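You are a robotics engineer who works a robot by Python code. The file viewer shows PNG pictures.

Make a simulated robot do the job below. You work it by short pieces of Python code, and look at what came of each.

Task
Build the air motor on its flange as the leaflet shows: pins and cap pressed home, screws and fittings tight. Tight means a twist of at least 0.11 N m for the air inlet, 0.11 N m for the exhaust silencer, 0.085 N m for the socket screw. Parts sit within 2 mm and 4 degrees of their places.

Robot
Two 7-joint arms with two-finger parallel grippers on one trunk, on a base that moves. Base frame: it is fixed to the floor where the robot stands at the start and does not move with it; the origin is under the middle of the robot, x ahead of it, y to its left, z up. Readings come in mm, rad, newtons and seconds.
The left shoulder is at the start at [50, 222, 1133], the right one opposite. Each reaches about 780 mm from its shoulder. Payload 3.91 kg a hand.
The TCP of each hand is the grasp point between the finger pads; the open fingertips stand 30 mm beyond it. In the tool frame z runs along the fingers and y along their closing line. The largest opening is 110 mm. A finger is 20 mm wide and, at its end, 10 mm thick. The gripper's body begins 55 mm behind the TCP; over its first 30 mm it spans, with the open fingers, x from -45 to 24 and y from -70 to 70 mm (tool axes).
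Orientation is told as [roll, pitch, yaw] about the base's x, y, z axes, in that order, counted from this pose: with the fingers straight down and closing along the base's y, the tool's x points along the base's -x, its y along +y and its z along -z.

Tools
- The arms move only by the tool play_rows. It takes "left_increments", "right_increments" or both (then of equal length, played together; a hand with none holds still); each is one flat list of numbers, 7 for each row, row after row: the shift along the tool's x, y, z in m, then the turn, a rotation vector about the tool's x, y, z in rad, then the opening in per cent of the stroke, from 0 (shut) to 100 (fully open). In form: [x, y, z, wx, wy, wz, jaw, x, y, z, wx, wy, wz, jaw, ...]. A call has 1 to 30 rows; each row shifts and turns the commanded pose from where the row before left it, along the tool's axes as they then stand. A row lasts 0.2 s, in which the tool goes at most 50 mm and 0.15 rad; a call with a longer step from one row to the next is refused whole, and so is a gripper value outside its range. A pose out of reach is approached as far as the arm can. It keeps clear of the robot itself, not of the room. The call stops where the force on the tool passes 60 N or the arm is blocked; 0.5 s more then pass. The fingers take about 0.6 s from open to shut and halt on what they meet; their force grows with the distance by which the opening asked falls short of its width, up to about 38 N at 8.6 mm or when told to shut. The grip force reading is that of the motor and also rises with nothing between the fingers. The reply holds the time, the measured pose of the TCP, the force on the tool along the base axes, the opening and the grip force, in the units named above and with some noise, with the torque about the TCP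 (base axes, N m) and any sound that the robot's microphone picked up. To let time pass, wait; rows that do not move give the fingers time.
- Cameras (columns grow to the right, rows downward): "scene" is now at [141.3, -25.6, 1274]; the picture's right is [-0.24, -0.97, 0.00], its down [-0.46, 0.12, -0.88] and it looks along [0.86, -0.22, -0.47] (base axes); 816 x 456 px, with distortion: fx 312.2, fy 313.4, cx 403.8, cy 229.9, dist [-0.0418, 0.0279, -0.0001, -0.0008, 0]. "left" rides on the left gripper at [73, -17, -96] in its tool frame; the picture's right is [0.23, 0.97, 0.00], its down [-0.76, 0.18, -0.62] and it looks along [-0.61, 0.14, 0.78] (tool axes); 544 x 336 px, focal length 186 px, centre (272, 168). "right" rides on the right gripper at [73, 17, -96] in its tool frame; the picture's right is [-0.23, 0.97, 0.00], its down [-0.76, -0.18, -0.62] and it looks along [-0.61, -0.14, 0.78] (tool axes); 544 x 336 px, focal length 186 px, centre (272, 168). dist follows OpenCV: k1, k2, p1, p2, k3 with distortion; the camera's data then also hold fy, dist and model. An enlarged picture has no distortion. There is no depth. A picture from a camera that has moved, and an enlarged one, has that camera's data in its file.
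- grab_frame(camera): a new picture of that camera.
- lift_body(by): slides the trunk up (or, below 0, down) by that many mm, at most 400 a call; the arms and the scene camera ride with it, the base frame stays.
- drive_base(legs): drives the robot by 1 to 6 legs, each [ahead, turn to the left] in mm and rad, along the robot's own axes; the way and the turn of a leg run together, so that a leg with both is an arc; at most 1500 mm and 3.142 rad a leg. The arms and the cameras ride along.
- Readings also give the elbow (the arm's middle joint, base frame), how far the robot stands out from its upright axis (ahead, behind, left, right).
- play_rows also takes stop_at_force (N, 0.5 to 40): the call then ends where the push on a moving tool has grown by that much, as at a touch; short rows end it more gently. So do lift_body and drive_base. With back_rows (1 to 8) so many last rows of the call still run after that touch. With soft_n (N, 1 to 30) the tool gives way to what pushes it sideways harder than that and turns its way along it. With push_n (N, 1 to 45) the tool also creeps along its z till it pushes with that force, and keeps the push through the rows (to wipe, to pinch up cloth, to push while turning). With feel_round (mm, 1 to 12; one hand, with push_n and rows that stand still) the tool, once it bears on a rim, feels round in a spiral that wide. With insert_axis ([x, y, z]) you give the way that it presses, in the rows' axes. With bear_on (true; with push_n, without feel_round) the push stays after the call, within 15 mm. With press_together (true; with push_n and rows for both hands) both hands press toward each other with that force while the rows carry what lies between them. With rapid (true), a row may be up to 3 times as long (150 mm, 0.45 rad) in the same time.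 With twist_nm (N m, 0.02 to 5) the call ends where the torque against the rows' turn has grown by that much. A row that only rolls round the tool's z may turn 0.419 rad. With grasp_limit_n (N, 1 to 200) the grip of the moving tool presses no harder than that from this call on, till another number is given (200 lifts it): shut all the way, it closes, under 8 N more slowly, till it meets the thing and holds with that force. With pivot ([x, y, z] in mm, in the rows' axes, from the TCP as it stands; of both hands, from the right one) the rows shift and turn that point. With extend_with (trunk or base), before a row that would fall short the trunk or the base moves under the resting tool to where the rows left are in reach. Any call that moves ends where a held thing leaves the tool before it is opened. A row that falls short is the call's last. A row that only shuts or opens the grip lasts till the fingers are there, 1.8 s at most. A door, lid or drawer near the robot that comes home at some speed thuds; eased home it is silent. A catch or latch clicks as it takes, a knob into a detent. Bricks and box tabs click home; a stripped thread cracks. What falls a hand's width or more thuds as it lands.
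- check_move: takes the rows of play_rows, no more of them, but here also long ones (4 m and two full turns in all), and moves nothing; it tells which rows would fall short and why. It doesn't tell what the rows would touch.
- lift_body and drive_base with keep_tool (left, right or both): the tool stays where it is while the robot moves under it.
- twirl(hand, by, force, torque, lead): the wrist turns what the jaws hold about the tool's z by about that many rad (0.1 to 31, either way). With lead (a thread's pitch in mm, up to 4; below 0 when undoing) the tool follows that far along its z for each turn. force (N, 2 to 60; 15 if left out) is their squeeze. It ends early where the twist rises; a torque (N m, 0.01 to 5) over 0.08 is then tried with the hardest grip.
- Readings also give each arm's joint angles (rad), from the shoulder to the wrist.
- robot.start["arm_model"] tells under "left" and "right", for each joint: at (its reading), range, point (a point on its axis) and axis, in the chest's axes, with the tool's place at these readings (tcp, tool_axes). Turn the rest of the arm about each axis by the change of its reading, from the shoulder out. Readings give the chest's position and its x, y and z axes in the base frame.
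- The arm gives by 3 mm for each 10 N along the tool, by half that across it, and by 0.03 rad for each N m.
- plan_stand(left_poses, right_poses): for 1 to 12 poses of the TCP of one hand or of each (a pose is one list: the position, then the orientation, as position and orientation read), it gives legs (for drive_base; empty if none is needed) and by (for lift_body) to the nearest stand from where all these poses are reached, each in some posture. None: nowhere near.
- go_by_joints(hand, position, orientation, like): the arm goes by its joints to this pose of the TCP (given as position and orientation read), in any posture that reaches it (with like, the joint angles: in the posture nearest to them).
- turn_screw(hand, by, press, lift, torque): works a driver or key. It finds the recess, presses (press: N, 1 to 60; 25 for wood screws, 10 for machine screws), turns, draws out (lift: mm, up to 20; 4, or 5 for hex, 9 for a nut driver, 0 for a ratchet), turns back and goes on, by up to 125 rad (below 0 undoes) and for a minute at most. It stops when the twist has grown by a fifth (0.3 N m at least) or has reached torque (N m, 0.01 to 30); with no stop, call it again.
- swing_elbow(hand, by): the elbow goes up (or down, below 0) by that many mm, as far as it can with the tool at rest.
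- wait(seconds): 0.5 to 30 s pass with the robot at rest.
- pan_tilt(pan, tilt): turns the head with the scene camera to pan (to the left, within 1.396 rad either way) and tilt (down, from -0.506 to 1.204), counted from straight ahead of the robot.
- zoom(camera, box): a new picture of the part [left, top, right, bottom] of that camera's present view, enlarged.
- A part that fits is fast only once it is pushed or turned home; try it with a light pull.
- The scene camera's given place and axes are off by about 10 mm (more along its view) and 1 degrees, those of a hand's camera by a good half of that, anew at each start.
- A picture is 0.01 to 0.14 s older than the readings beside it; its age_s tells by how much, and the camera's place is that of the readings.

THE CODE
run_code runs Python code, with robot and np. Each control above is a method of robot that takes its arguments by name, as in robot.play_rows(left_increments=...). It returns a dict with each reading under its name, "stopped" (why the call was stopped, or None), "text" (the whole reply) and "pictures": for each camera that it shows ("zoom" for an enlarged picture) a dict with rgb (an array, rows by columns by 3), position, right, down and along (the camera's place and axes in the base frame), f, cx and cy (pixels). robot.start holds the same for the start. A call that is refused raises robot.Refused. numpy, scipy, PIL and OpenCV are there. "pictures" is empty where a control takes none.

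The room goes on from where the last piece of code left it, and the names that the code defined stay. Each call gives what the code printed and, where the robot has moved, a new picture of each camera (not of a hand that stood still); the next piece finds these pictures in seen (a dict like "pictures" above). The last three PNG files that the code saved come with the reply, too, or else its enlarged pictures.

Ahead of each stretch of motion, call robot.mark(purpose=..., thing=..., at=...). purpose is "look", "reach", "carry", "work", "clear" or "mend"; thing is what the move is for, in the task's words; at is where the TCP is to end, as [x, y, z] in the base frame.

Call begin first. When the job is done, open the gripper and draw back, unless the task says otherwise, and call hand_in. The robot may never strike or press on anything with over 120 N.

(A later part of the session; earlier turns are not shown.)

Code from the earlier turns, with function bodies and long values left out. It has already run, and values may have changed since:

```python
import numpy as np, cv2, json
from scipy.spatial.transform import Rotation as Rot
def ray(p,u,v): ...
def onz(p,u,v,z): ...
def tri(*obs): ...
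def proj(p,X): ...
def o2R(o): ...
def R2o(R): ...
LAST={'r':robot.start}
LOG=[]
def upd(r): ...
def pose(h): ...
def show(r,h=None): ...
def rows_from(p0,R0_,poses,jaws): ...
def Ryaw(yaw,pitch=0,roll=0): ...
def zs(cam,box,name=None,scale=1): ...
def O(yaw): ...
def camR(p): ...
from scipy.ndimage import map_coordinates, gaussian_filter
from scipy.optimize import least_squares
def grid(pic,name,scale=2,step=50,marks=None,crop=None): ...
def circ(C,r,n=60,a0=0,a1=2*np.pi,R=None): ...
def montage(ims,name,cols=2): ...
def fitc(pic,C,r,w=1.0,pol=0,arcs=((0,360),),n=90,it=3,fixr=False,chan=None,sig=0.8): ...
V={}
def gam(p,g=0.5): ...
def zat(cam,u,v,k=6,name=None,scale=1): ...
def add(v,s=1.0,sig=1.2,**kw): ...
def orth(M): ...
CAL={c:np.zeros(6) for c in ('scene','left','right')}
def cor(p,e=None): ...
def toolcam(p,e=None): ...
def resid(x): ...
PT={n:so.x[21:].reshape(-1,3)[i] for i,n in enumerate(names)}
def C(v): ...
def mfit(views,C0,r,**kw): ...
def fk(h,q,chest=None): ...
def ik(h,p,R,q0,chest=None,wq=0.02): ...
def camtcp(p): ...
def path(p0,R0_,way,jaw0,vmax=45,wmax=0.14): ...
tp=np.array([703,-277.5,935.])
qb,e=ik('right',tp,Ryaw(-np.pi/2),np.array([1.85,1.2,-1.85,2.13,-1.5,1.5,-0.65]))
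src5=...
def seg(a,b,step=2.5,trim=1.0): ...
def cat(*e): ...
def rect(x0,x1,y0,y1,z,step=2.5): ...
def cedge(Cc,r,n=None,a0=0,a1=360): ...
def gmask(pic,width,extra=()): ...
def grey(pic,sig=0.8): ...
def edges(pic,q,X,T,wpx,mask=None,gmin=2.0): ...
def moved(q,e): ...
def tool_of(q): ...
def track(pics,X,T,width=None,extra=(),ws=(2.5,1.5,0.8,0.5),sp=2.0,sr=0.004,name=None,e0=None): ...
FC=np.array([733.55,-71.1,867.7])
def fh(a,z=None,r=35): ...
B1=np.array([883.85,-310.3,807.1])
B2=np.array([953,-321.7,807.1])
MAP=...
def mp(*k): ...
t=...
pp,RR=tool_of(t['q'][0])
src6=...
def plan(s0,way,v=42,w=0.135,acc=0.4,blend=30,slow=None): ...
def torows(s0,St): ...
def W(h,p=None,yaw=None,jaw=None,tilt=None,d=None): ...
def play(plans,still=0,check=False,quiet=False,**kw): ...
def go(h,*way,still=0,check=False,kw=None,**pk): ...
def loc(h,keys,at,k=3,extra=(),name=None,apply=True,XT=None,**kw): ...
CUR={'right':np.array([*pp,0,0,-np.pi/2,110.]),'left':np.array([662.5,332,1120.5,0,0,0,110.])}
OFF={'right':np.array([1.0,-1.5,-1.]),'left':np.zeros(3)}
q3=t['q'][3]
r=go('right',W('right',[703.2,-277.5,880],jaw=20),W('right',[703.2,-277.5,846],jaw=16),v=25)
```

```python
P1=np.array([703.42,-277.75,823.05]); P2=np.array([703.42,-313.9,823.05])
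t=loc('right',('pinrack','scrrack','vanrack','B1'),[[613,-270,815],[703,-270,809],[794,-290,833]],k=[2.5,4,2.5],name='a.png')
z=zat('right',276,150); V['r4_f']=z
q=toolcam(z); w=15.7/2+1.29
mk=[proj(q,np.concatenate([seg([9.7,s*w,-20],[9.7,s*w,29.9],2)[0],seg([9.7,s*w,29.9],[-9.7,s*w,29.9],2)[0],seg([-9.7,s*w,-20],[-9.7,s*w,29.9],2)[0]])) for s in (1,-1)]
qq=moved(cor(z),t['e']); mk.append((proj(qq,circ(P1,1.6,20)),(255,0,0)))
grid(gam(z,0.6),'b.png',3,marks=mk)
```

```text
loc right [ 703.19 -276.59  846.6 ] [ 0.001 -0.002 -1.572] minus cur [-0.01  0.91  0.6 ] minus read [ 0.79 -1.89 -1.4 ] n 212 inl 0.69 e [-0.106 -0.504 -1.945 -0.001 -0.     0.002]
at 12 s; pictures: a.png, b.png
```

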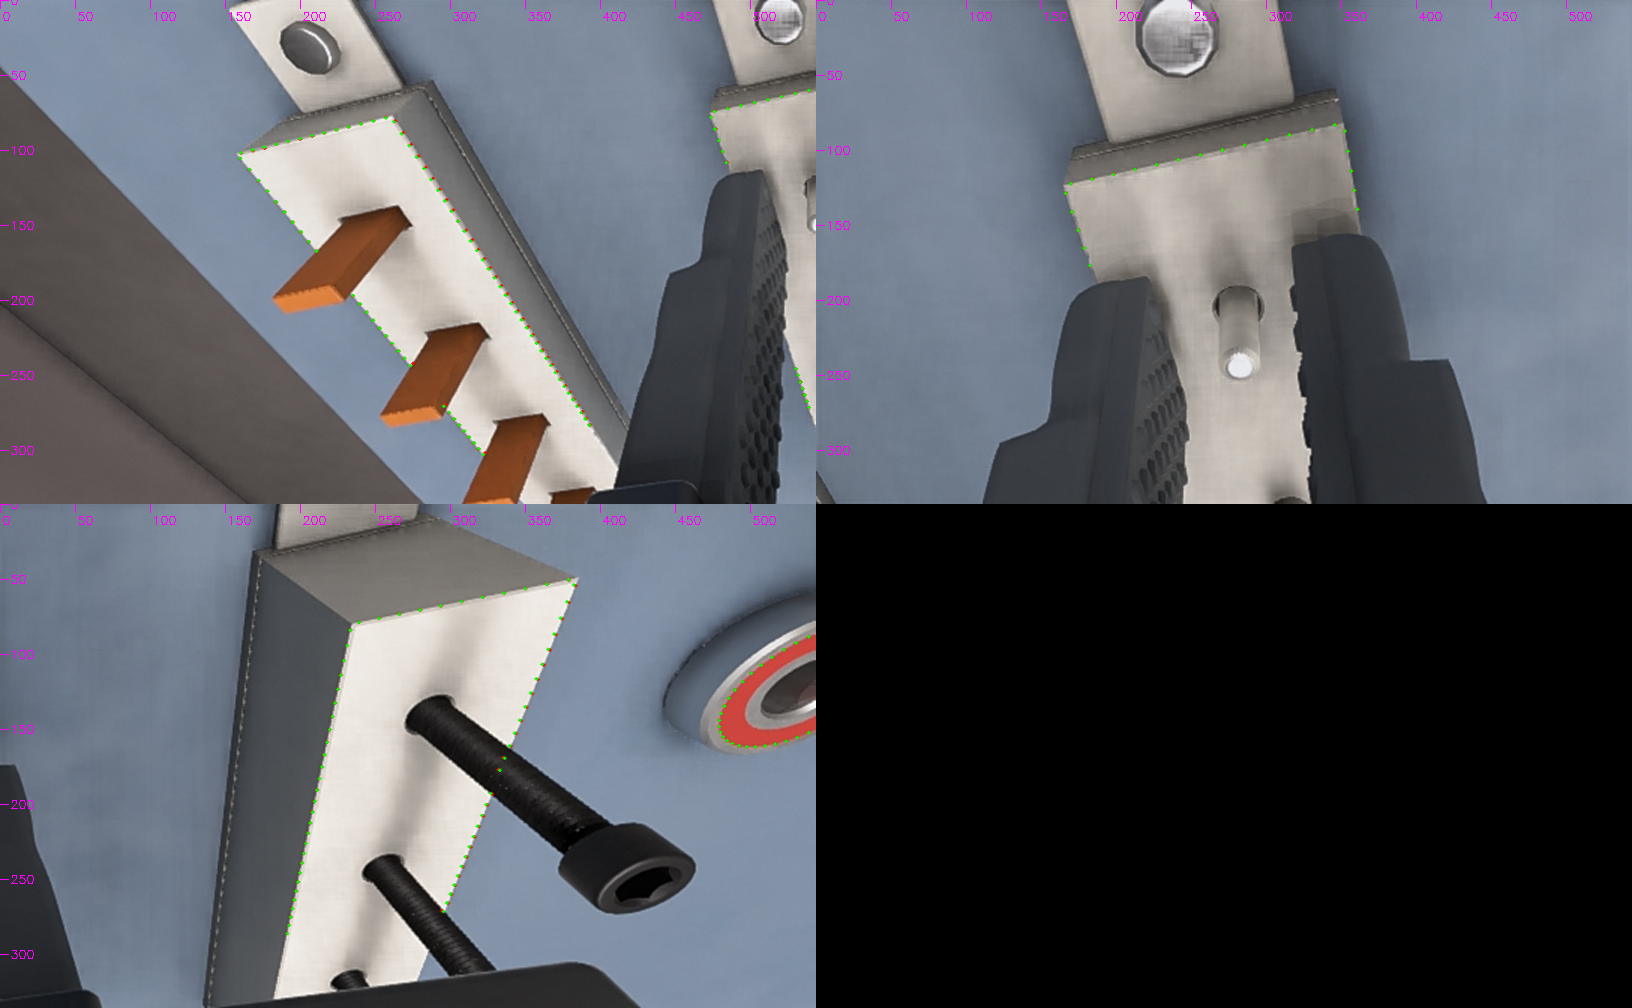

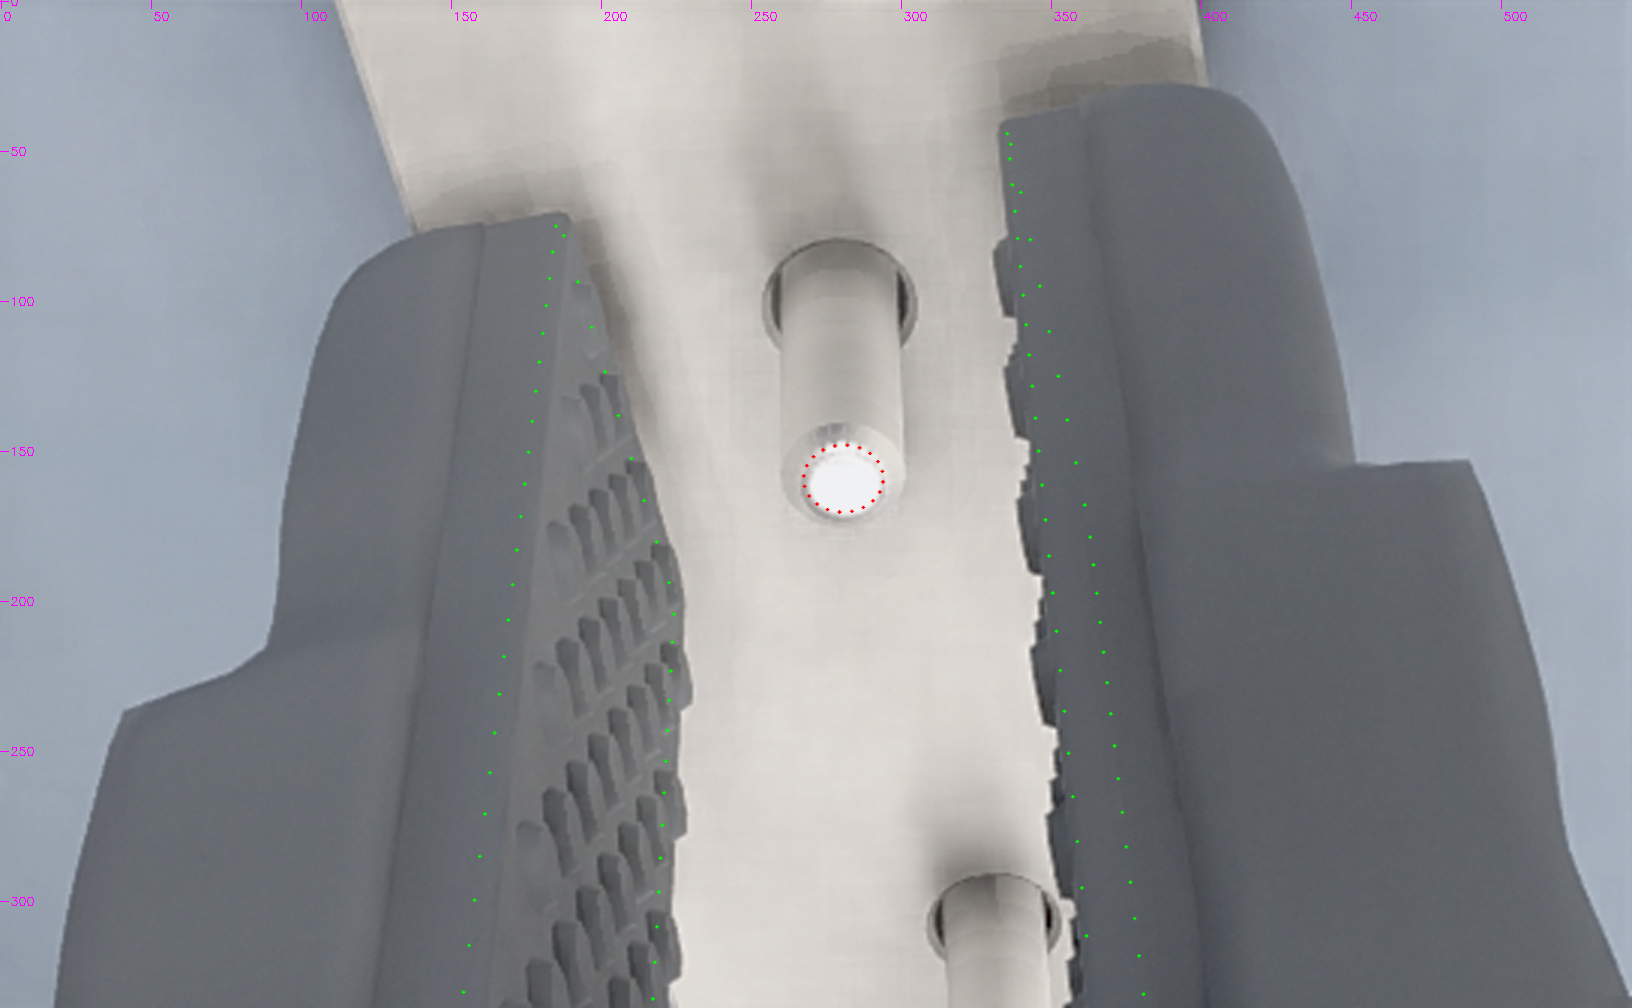

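```python
FOB={'right':[('r2_f1',110.2,1,-1,(283,54.5)),('r2_f1',110.2,-1,-1,(348.5,173)),('r2_f2',110.2,1,1,(201,44)),('r2_f2',110.2,-1,1,(192.6,192)),
  ('r4_f',15.7,1,-1,(189.3,69.7)),('r4_f',15.7,-1,-1,(227.5,192)),('r4_f',15.7,1,1,(332,40.3))],
 'left':[('l2_f1',109.8,1,-1,(344,52)),('l2_f1',109.8,-1,-1,(339,181)),('l2_f2',109.8,1,1,(264.7,52.7)),('l2_f2',109.8,-1,1,(202,158.7))]}
PAD={}
def recal(h,pad=None,apply=True):
    e0=CAL[h].copy(); Ls=[t for t in LOG if t['h']==h and t['inl']>0.55]
    def f(x):
        e=x[:6]; g=x[6:8]; off=x[8:11]
        r=[(proj(toolcam(V[v],e),[sx*g[0],sy*(w/2+g[1]),30])-uv)/1.0 for v,w,sx,sy,uv in FOB[h]]
        r.append((e[3:]-e0[3:])/0.002)
        for t in Ls:
            q=t['q'][0]; tc=toolcam(q,e); R=camR(q)@camR(tc).T; p=q['position']-R@tc['position']
            r.append(Rot.from_matrix(R@o2R(t['read'][h+'_orientation']).T).as_rotvec()/0.003)
            r.append((p-off-t['read'][h+'_position'])/1.0)
        r.append(off/3)
        if pad is not None: r.append((g-pad)/0.05)
        return np.concatenate(r)
    so=least_squares(f,np.concatenate([e0,[9.7,1,0,0,0]]),x_scale='jac')
    print(h,so.x[:3],np.degrees(so.x[3:6]),'pad',so.x[6:8],'off',so.x[8:],'\n res',so.fun[:2*len(FOB[h])].round(1))
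    if apply: CAL[h]=so.x[:6]; PAD[h]=so.x[6:8]; OFF[h]=so.x[8:]
print(CAL['right'])
recal('right'); recal('left',pad=PAD['right'])
p_,R_=tool_of(t['q'][0]); print(p_,R2o(R_),R_.T@(P1-p_))
```

```text
[-1.59  -1.981  6.483 -0.009 -0.014 -0.006]
right [-1.8   -2.173  7.568] [-0.565 -0.736 -0.304] pad [9.495 0.766] off [ 0.89  -1.156 -0.467] 
 res [ 0.7 -0.2 -0.8 -3.2 -0.4 -0.4  0.6 -1.6  0.2  0.1  0.2  5.1 -0.5  0.2]
left [-4.7   -0.84  -6.558] [ 0.519  0.575 -0.629] pad [9.514 0.763] off [0. 0. 0.] 
 res [-0.3 -0.6  0.2  0.6 -1.2  0.6  1.4 -0.7]
[ 703.389 -275.984  847.481] [-0.    -0.001 -1.572] [-1.748  0.039 24.432]
at 12 s; pictures: none, as the robot has not moved
```

```python
FOB['right']=[o for o in FOB['right'] if o[4]!=(227.5,192)]
recal('right'); recal('left',pad=PAD['right'])
p_,R_=tool_of(t['q'][0]); print(p_,R2o(R_),R_.T@(P1-p_)); CUR['right'][:3]=p_
s1=W('right',[P1[0],P1[1],845.3],jaw=10); s2=s1.copy(); s2[6]=0
r=play({'right':np.array([s1,s1,s2,s2])})
def held(h,pts,name=None,k=6,marks=None):
    pass
t=loc('right',('pinrack','scrrack','vanrack','B1'),[[613,-270,815],[703,-270,809],[794,-290,833]],k=[2.5,4,2.5])
print(t['R'].T@(P1-t['p']))
z=zat('right',276,150); V['r5_f']=z; qq=moved(cor(z),t['e'])
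grid(gam(z,0.6),'b.png',2,marks=[(proj(qq,circ(P1,1.6,20)),(255,0,0))])
```

```text
right [-1.957 -2.409  7.453] [-0.602 -0.69  -0.26 ] pad [9.677 0.803] off [ 0.907 -1.344 -0.46 ] 
 res [ 0.2  0.3 -0.  -0.8 -0.3 -0.6  0.6  0.7 -0.2  0.3 -0.3  0.2]
left [-4.68  -0.895 -6.747] [ 0.494  0.57  -0.642] pad [9.645 0.809] off [0. 0. 0.] 
 res [-0.1 -1.4  0.3  1.4 -1.   0.1  0.8  0. ]
[ 703.408 -276.193  847.489] [-0.001  0.    -1.572] [-1.56   0.043 24.439]
right p [702.3, -276.5, 845.4] o [-0.002, 0.003, -1.575] F [-0.2, 0.9, 1.7] T [0.02, -0.02, 0.0] w 3.2 g 38.0
  > right joints allow a turn about the tool's z of: [3.665, -2.269]
loc right [ 703.36 -278.1   845.2 ] [-0.003 -0.    -1.573] minus cur [-0.06 -0.35 -0.1 ] minus read [ 1.06 -1.6  -0.2 ] n 225 inl 0.72 e [ 0.676 -0.227  0.445  0.     0.001  0.003]
[ 0.353  0.117 22.149]
at 13 s; pictures: scene, right, b.png
```

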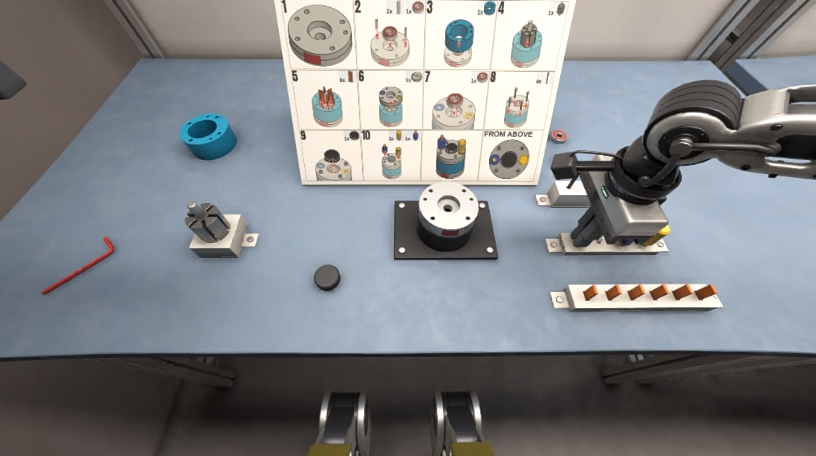

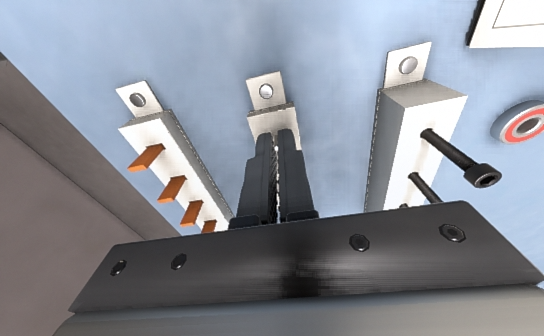

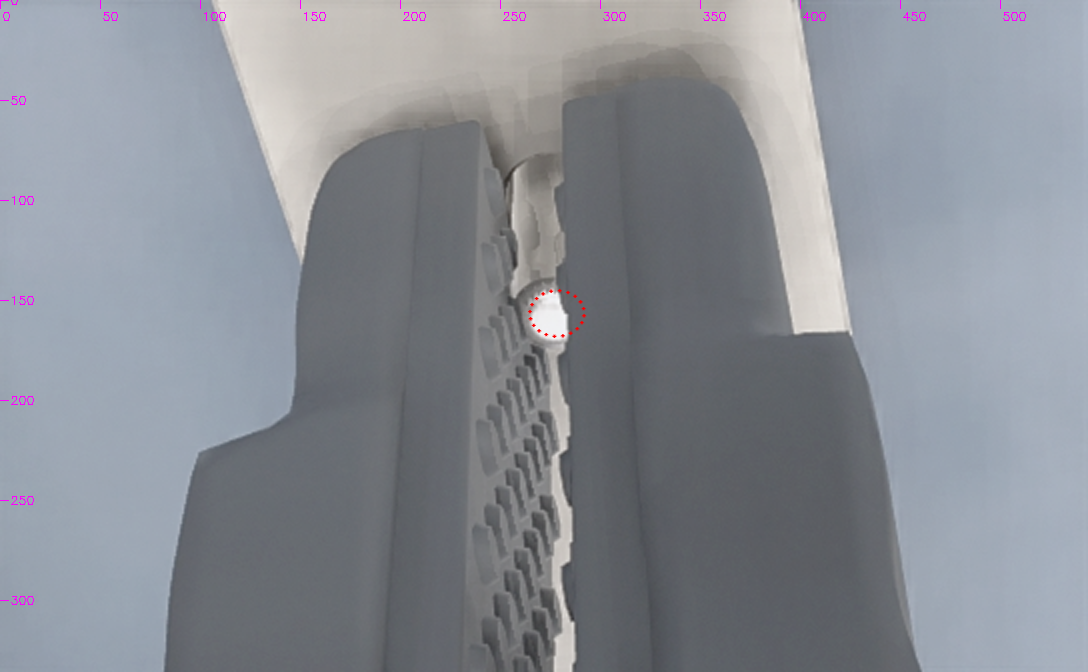

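```python
PLh=fh(75); PRh=fh(-75)
robot.mark(purpose='carry',thing='first pin',at=[PLh[0],PLh[1],908])
c=CUR['right']
r=go('right',W('right',[c[0],c[1],925]),W('right',[PLh[0],PLh[1]-25,940]),W('right',[PLh[0],PLh[1],920]),blend=[45,20],v=38)
t=loc('right',('flo','flb','flh','flp'),[FC+[25,15,0],FC+[-25,15,0],FC+[0,-15,0]],k=[4,4,2.5],name='a.png')
print('hole in tool',t['R'].T@(PLh-t['p']))
Sf=dict(robot.grab_frame(camera='scene')['pictures']['scene']); Sf['cam']='scene'
z=zat('scene',*proj(cor(Sf),PLh+[0,0,10])); zz=zat('right',276,140)
montage([grid(gam(z,0.7),None,1.5,crop=[150,50,700,453]),grid(gam(zz,0.7),None,1.5)],'b.png')
```

```text
right p [742.8, -36.5, 918.3] o [-0.002, 0.003, -1.575] F [-0.5, 0.5, -0.1] T [0.0, -0.02, 0.0] w 3.2 g 38.3
  > right joints allow a turn about the tool's z of: [3.142, -2.793]
loc right [743.7  -37.4  917.18] [-0.001  0.002 -1.572] minus cur [ 1.1  -0.11 -2.82] minus read [ 0.9  -0.9  -1.12] n 275 inl 0.84 e [ 2.455  0.029 -1.328 -0.    -0.     0.004]
hole in tool [ 0.034 -1.054 49.479]
at 16 s; pictures: scene, right, a.png, b.png
```

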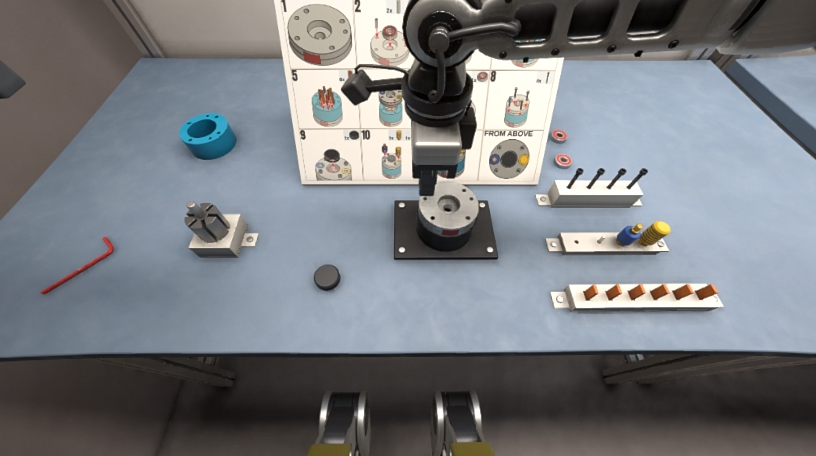

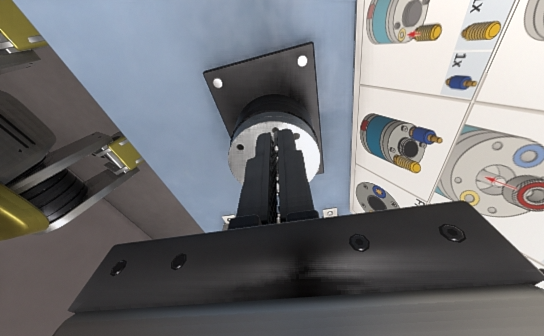

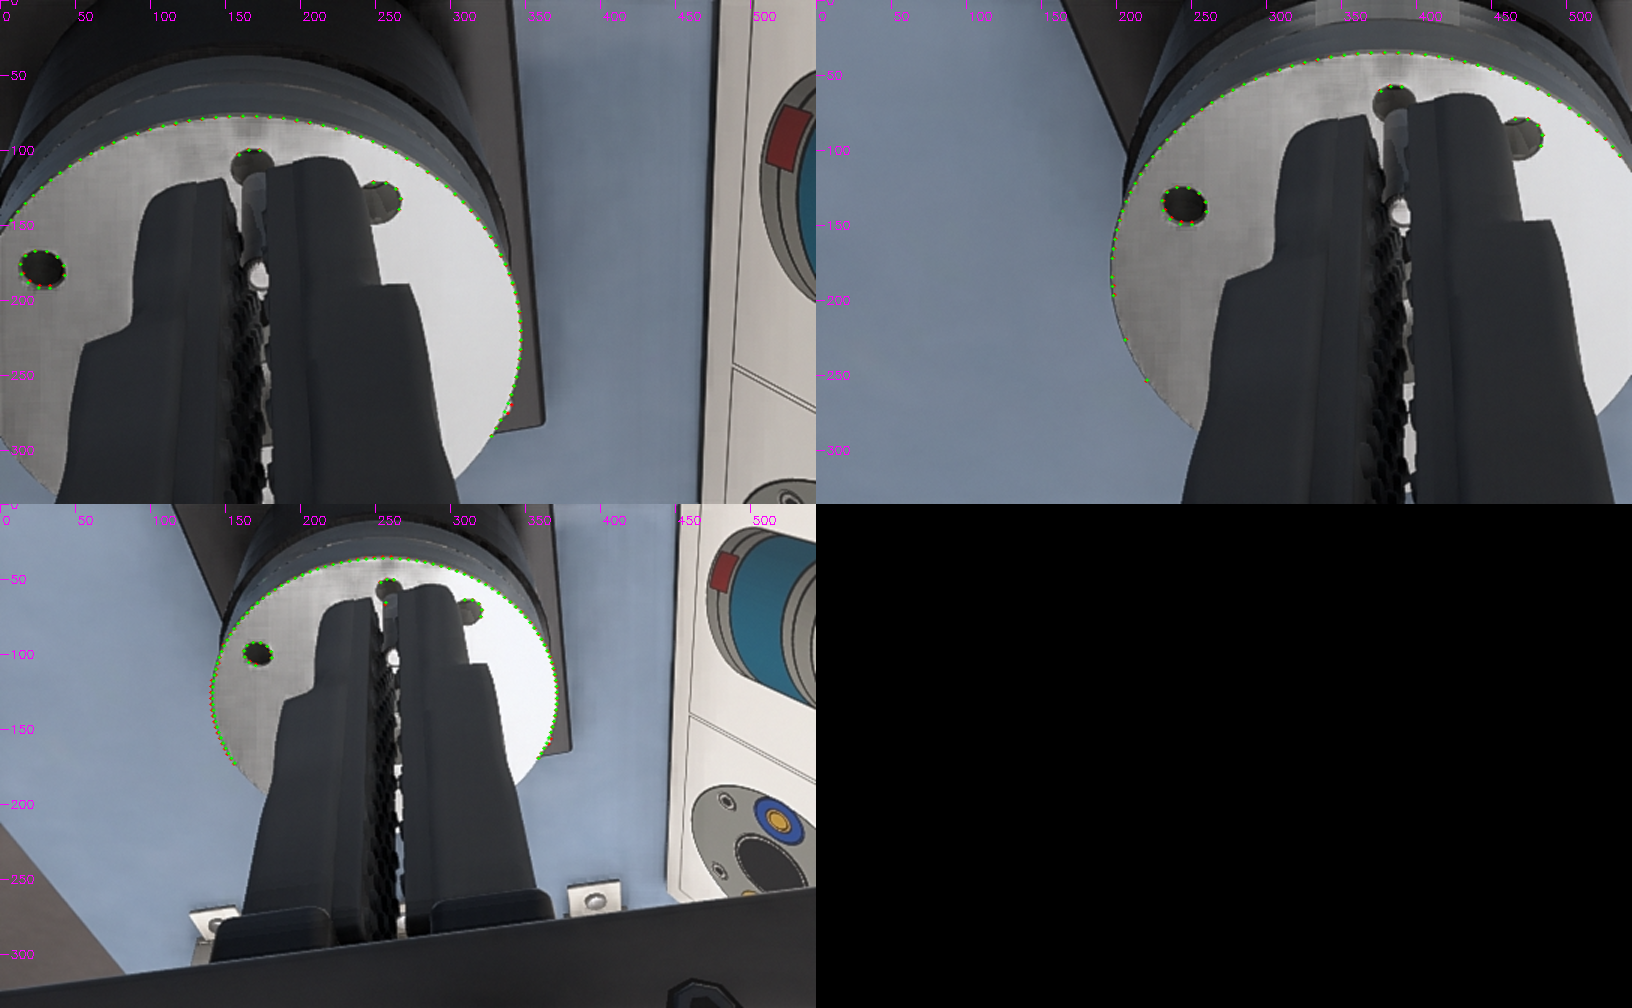

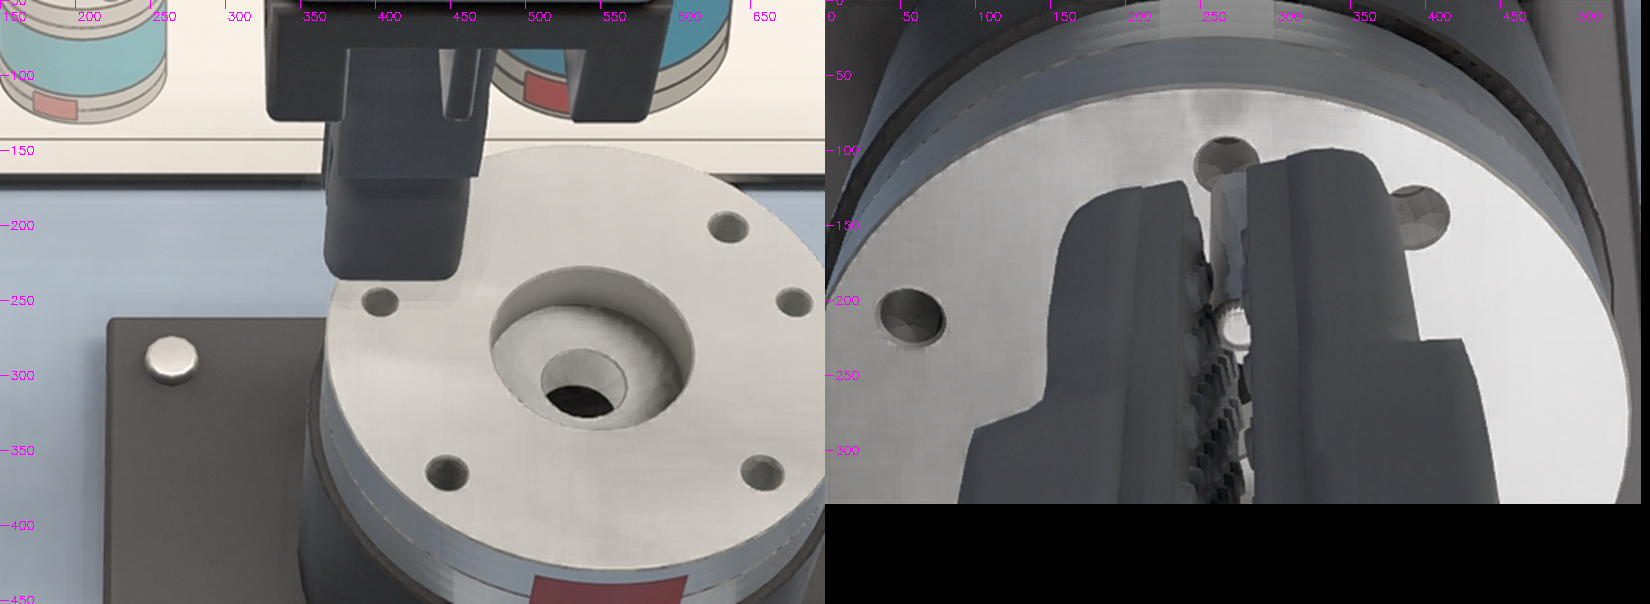

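```python
q=toolcam(zz)
for L_ in (18,20,22,24): print(L_,proj(q,[2.7,0,22.15+L_-0.5]))
print(proj(q,[0.2,0,22.15]))
r=play({'right':np.array([W('right',[PLh[0],PLh[1]-0.2,915]),W('right',[PLh[0],PLh[1]-0.2,913.8])])})
t=loc('right',('flo','flb','flh','flp'),[FC+[25,15,0],FC+[-25,15,0],FC+[0,-15,0]],k=[4,4,2.5])
print('hole in tool',t['R'].T@(PLh-t['p']))
zz=zat('right',276,140); q=toolcam(zz)
grid(gam(zz,0.7),'b.png',4,crop=[150,50,400,260],marks=[proj(q,circ([0.2,0,22.15+19.5],2.5,24))])
```

```text
18 [272.058 127.212]
20 [271.985 119.764]
22 [271.914 112.474]
24 [271.845 105.337]
[277.348 217.601]
right p [742.2, -36.3, 916.8] o [-0.002, 0.003, -1.575] F [-0.3, -1.0, -0.4] T [0.02, 0.01, -0.01] w 3.2 g 37.5
  > right joints allow a turn about the tool's z of: [3.142, -2.793]
loc right [742.17 -37.46 915.96] [ 0.004  0.001 -1.57 ] minus cur [-0.44  0.03  2.16] minus read [-0.03 -1.16 -0.84] n 294 inl 0.87 e [ 0.359 -0.838 -0.419  0.    -0.005  0.004]
hole in tool [ 0.123  0.244 48.262]
at 17 s; pictures: scene, b.png
```

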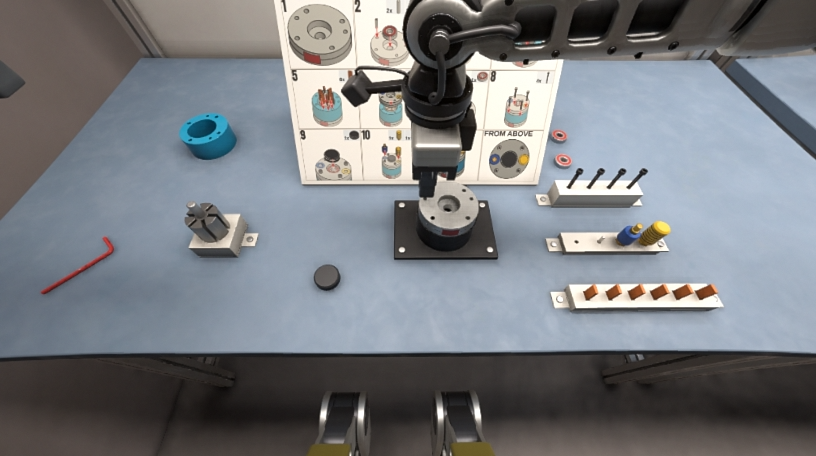

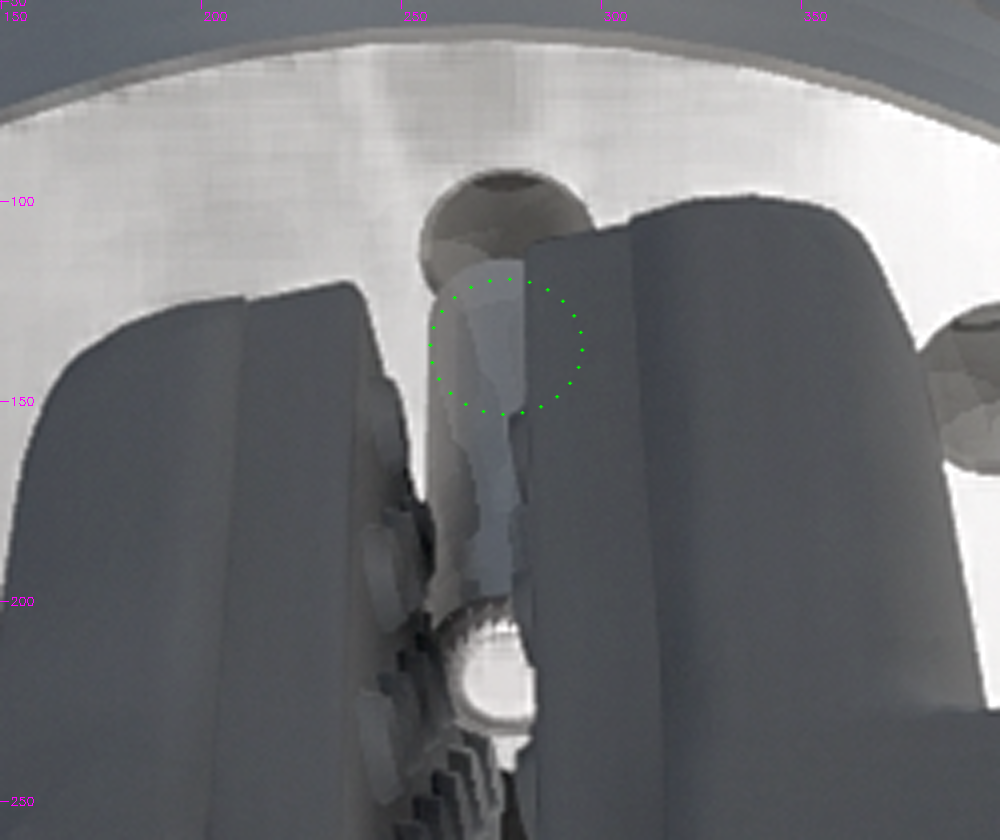

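```python
robot.mark(purpose='work',thing='first pin',at=[PLh[0],PLh[1],901])
s=CUR['right'].copy()
r=play({'right':np.array([s]*4)},push_n=25,feel_round=2)
t=loc('right',('flo','flb','flh','flp'),[FC+[25,15,0],FC+[-25,15,0],FC+[0,-15,0]],k=[4,4,2.5])
print('hole in tool',t['R'].T@(PLh-t['p']))
zz=zat('right',276,140); q=toolcam(zz)
grid(gam(zz,0.7),'b.png',4,crop=[150,50,400,260],marks=[proj(q,circ([0.2,0,22.15],1.6,24))])
```

```text
right p [741.0, -36.2, 900.7] o [0.01, -0.005, -1.573] F [-0.8, 0.5, 2.0] T [0.0, 0.03, -0.03] w 3.2 g 38.0
STOPPED: stopped in row 4 (right hand): it sank and bears again, or is held from two sides; the commanded pose is now the measured one
  > right joints allow a turn about the tool's z of: [3.142, -2.793]
  > the right tool went since the first touch: [0.8, 0.1, -11.6]
  > heard: snap
  > stopped in row 4 (right hand): it sank and bears again, or is held from two sides; the commanded pose is now the measured one
loc right [741.79 -37.29 898.06] [ 0.013 -0.016 -1.562] minus cur [-0.12  0.25 -2.18] minus read [ 0.79 -1.09 -2.64] n 187 inl 0.88 e [-0.588  1.586 -2.593 -0.008 -0.002  0.014]
hole in tool [ 0.482  0.42  30.368]
at 20 s; pictures: scene, right, b.png
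```

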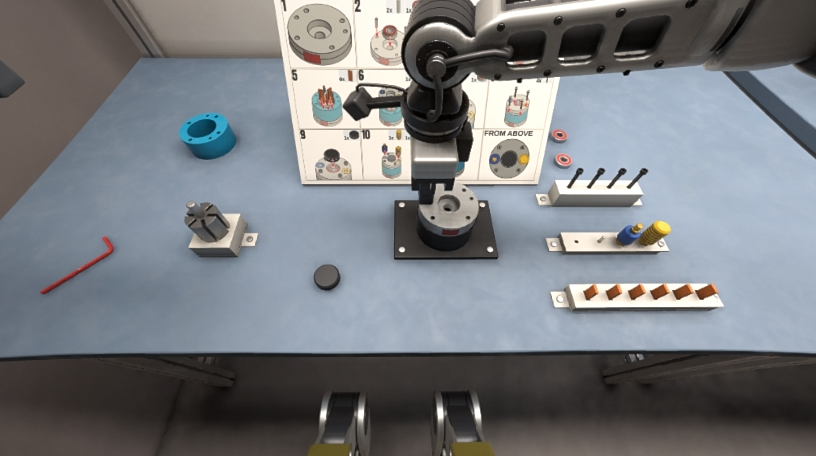

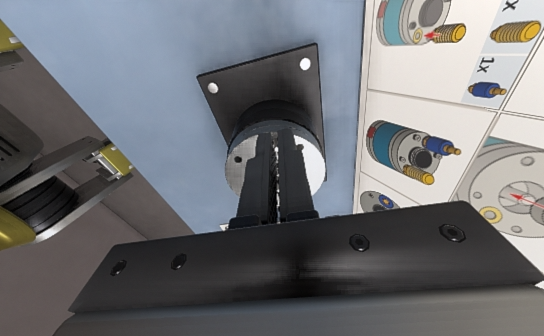

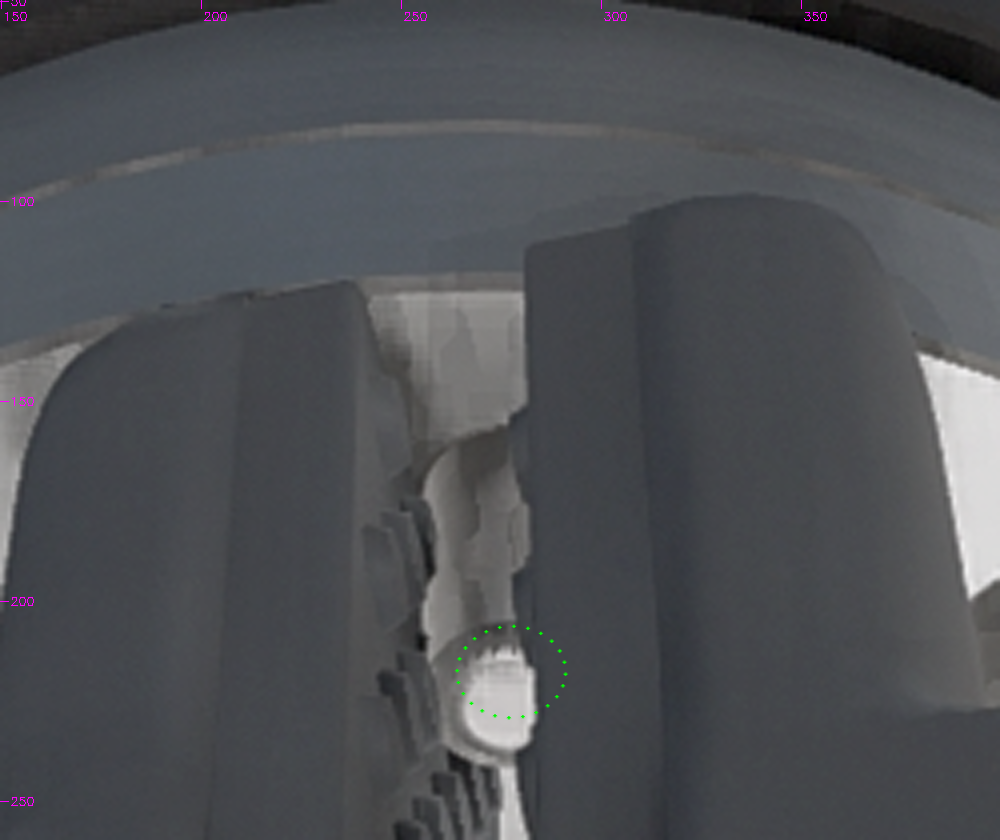

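```python
src7=r'''
def sync(h):
    CUR[h][:3]=pose(h)[0]+OFF[h]; o=np.array(LAST['r'][h+'_orientation'])
    CUR[h][3:5]=o[:2]; CUR[h][5]+=(o[2]-CUR[h][5]+np.pi)%(2*np.pi)-np.pi
def play(plans,still=0,check=False,quiet=False,**kw):
    N=max(len(s) for s in plans.values())+still
    pl={h:np.concatenate([s,np.repeat(s[-1:],N-len(s),0)]) for h,s in plans.items()}
    for a in range(0,N,30):
        args={h+'_increments':torows(CUR[h] if a==0 else s[a-1],s[a:a+30]) for h,s in pl.items()}
        if check: print(N,'rows:',robot.check_move(**args)['text']); return
        r=upd(robot.play_rows(**args,**kw))
        for h,s in pl.items():
            CUR[h]=s[min(a+29,N-1)].copy()
            if r.get('stopped') or 'push_n' in kw or 'soft_n' in kw: sync(h)
        if r.get('stopped'): break
    if not quiet:
        for h in pl: show(r,h)
    return r
def show(r,h=None):
    for k in ([h] if h else ['left','right']):
        if k+'_position' in r:
            print(k,'p',r[k+'_position'],'o',r[k+'_orientation'],'F',r[k+'_contact_force'],'T',r[k+'_ft_torque'],'w',r[k+'_width'],'g',r[k+'_finger_force'])
    for l in r['text'].split('\n'):
        if not any(l.startswith(s) for s in ('left_','right_','t:','trunk travel','robot x','stands out','chest','head pan')): print('  >',l)
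def pull(h,d=3.5,f=3.5,n=7):
    s=CUR[h]; St=np.array([s+np.array([0,0,d*(i+1)/n,0,0,0,0]) for i in range(n)])
    return play({h:St},still=2,stop_at_force=f)
'''
open('h7.py','w').write(src7); exec(src7)
sync('right')
r=pull('right')
t=loc('right',('flo','flb','flh','flp'),[FC+[25,15,0],FC+[-25,15,0],FC+[0,-15,0]],k=[4,4,2.5],sr=0.003)
print('hole in tool',t['R'].T@(PLh-t['p']))
```

```text
right p [741.1, -36.1, 900.8] o [0.009, -0.009, -1.575] F [0.5, 0.2, -0.6] T [-0.01, 0.05, 0.01] w 3.2 g 37.4
  > right joints allow a turn about the tool's z of: [3.142, -2.793]
  > stopped in row 6 (right hand): the force on the tool changed by as much as was asked; the commanded pose now lies on the row's line, as far along as the tool got
loc right [741.81 -37.22 898.14] [ 0.012 -0.019 -1.562] minus cur [-0.19  0.23 -2.2 ] minus read [ 0.71 -1.12 -2.66] n 183 inl 0.89 e [ 0.535  0.909 -2.334 -0.011 -0.004  0.013]
hole in tool [ 0.492  0.426 30.447]
at 22 s; pictures: scene, 126_zoom.png, 127_zoom.png, 128_zoom.png
```

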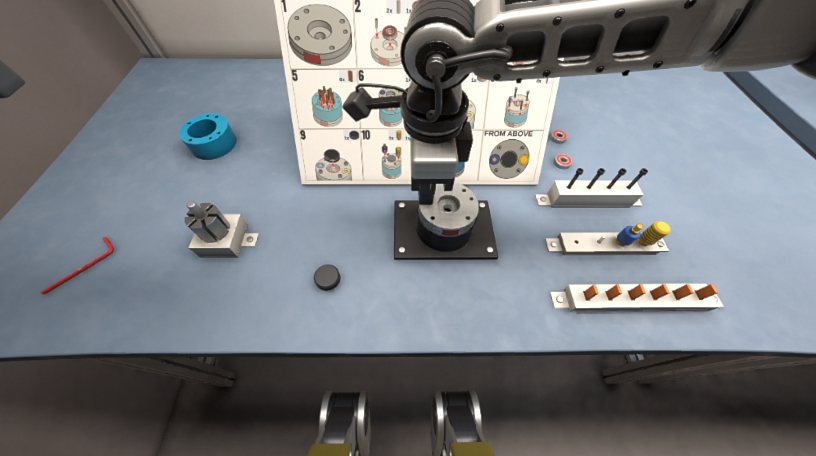

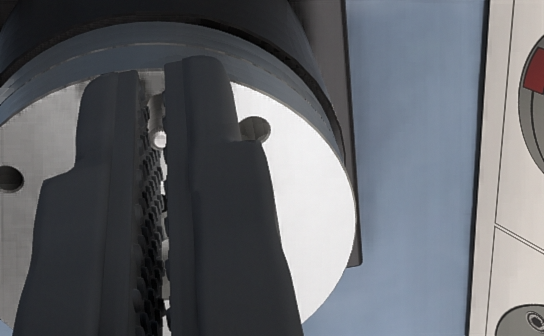

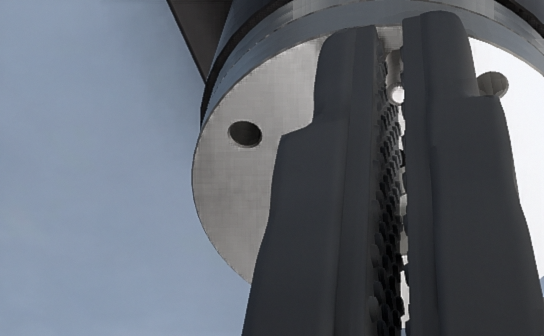

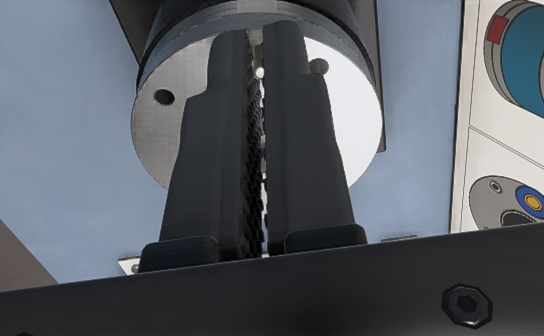

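```python
robot.mark(purpose='reach',thing='second pin',at=[P2[0],P2[1],846])
c=CUR['right']; s0=W('right',jaw=15)
St=np.concatenate([[s0,s0],plan(s0,[W('right',[c[0],c[1],940],jaw=16),W('right',[P2[0],P2[1],935],jaw=16),W('right',[P2[0],P2[1],849],jaw=16)],blend=[25,45],v=40)])
r=play({'right':St})
def locrack(**k): return loc('right',('pinrack','scrrack','vanrack','B1'),[[613,CUR['right'][1]+10,815],[703,CUR['right'][1]+15,809],[794,CUR['right'][1],833]],k=[2.5,3,2.5],**k)
t=locrack(); print(t['R'].T@(P2-t['p']))
z=zat('right',276,150); qq=moved(cor(z),t['e'])
Sf=dict(robot.grab_frame(camera='scene')['pictures']['scene']); Sf['cam']='scene'
zf=zat('scene',*proj(cor(Sf),FC)); tf=track([zf],*mp('flo','flb','flh')); qf=tf['q'][0]; print(tf['e'],tf['inl'])
montage([grid(z,None,1,marks=[(proj(qq,circ(P2,1.6,12)),(255,0,0))]),grid(zf,None,2,crop=[230,80,500,250],marks=[(proj(qf,circ(PLh+[0,0,10],1.6,12)),(255,0,0))])],'a.png')
```

```text
right p [703.3, -312.4, 850.2] o [0.0, 0.001, -1.574] F [-1.0, 0.7, -0.8] T [0.02, -0.03, -0.05] w 15.3 g 0.1
  > right joints allow a turn about the tool's z of: [3.665, -2.269]
loc right [ 704.11 -311.81  849.57] [-0.008  0.001 -1.573] minus cur [0.69 2.09 0.57] minus read [ 0.81  0.59 -0.63] n 221 inl 0.78 e [ 1.723  1.099 -0.497 -0.     0.009  0.003]
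[-2.108 -0.481 26.527]
[-0.305 -0.232 -0.747  0.    -0.001  0.   ] 0.900398406374502
at 25 s; pictures: scene, right, a.png
```

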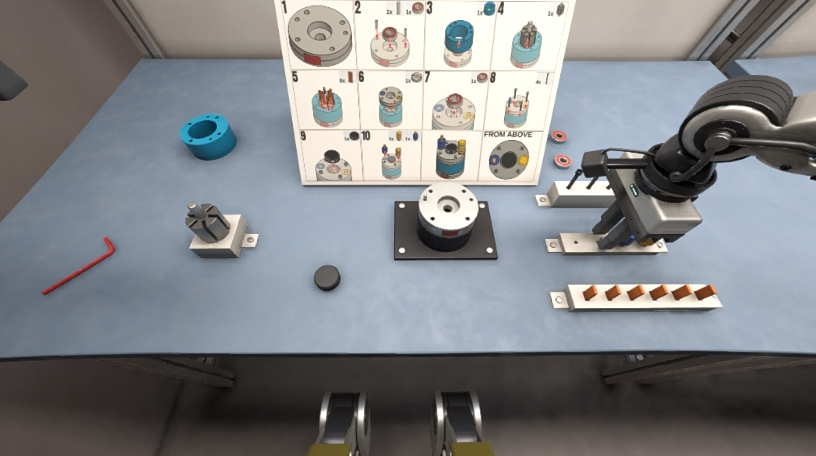

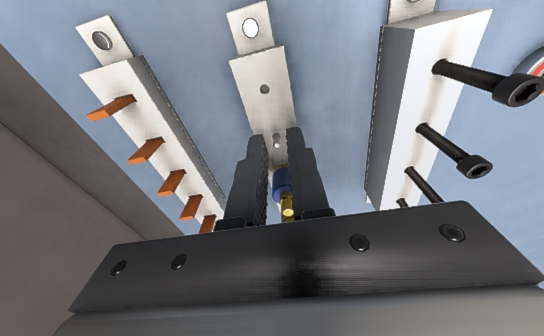

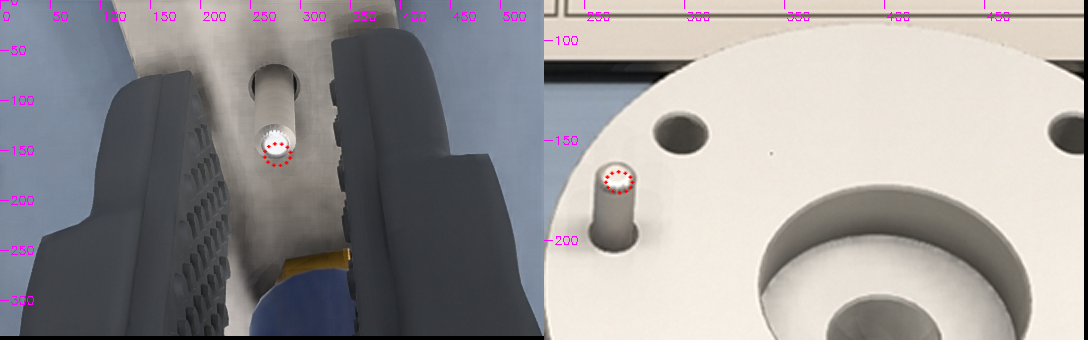

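```python
MAP['ph1']=cedge([703.35,-277.75,809.2],3.3,24); MAP['ph2']=cedge([703.35,-313.9,809.2],3.3,14,0,180)
def locrack(keys=(),**k): return loc('right',('pinrack','scrrack','vanrack','B1')+tuple(keys),[[613,-265,815],[703,-285,809],[794,-285,833]],k=[2.5,3,2.5],**k)
t=locrack(('ph1','ph2')); print(t['R'].T@(P2-t['p']))
qq=moved(cor(z),t['e']); f=fitc(qq,P2,1.6,w=0.6,pol=-1); print(f['C'],f['r'])
s1=W('right',[P2[0],P2[1],846.3],jaw=10); s2=s1.copy(); s2[6]=0
r=play({'right':np.array([s1,s1,s2,s2])})
t=locrack(('ph1',)); PIN=t['R'].T@(P2-t['p']); print(PIN)
z=zat('right',276,150); qq=moved(cor(z),t['e'])
grid(gam(z,0.6),'b.png',3,crop=[200,30,360,200],marks=[(proj(qq,circ(P2,1.6,20)),(255,0,0))])
```

```text
loc right [ 703.72 -313.72  849.31] [-0.     0.001 -1.574] minus cur [-0.39 -1.92 -0.27] minus read [ 0.42 -1.32 -0.89] n 246 inl 0.71 e [ 0.79  -0.847 -0.649 -0.     0.001  0.001]
[-0.194 -0.287 26.256]
[ 703.398 -313.885  823.05 ] 1.6773186764594463
right p [702.4, -312.5, 847.6] o [0.003, 0.003, -1.574] F [0.3, -0.8, 0.7] T [-0.01, 0.0, -0.01] w 3.4 g 37.8
  > right joints allow a turn about the tool's z of: [3.665, -2.269]
loc right [ 704.23 -314.96  846.73] [-0.005  0.    -1.573] minus cur [ 0.81 -1.06  0.43] minus read [ 1.83 -2.46 -0.87] n 230 inl 0.79 e [ 1.189 -0.997 -0.846  0.001  0.007  0.001]
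[ 1.057 -0.677 23.688]
at 27 s; pictures: scene, right, b.png
```

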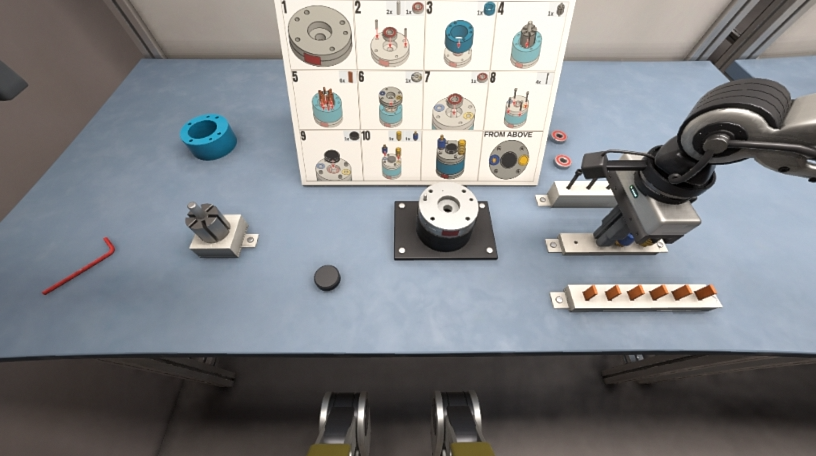

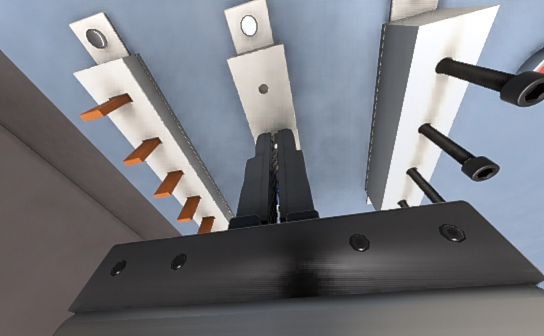

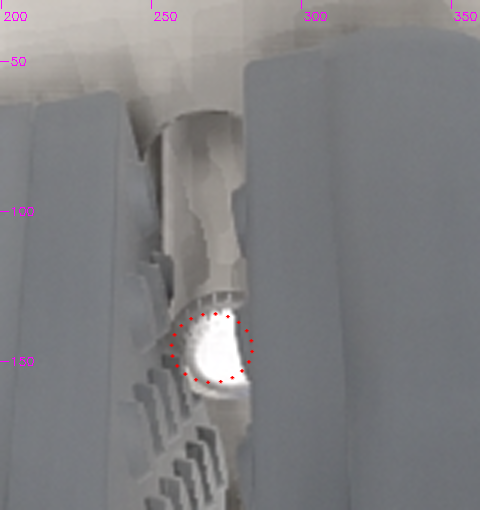

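```python
robot.mark(purpose='carry',thing='second pin',at=[PRh[0],PRh[1]-1,917])
c=CUR['right']; PIN=np.array([1.0,-0.1,23.7])
r=go('right',W('right',[c[0],c[1],930]),W('right',[PRh[0],PRh[1]-20,942]),W('right',[PRh[0],PRh[1]-1,919]),blend=[45,20],v=38,still=1)
def locfl(h='right',keys=('flo','flb','flh','flp'),**k): return loc(h,keys,[FC+[25,15,0],FC+[-25,15,0],FC+[0,-15,0]],k=[4,4,2.5],**k)
t=locfl()
print('hole in tool',t['R'].T@(PRh-t['p']))
zz=zat('right',276,140); q=toolcam(zz); qq=moved(cor(zz),t['e'])
grid(gam(zz,0.7),'b.png',3,crop=[180,50,380,240],marks=[proj(q,circ(PIN+[0,0,21.2],2.5,24)),proj(q,circ(PIN,1.6,16)),(proj(qq,circ(PRh,2.9,24)),(255,0,0))])
```

```text
right p [741.9, -100.8, 921.1] o [0.003, 0.003, -1.574] F [-0.1, 0.8, -1.0] T [0.0, 0.02, 0.0] w 3.4 g 37.6
  > right joints allow a turn about the tool's z of: [3.316, -2.618]
loc right [ 743.42 -102.88  919.86] [ 0.001  0.006 -1.572] minus cur [0.81 3.03 0.86] minus read [ 1.52 -2.08 -1.24] n 413 inl 0.83 e [ 1.792 -1.432 -1.699  0.006  0.     0.002]
hole in tool [-2.344 -0.875 52.145]
at 29 s; pictures: scene, right, b.png
```

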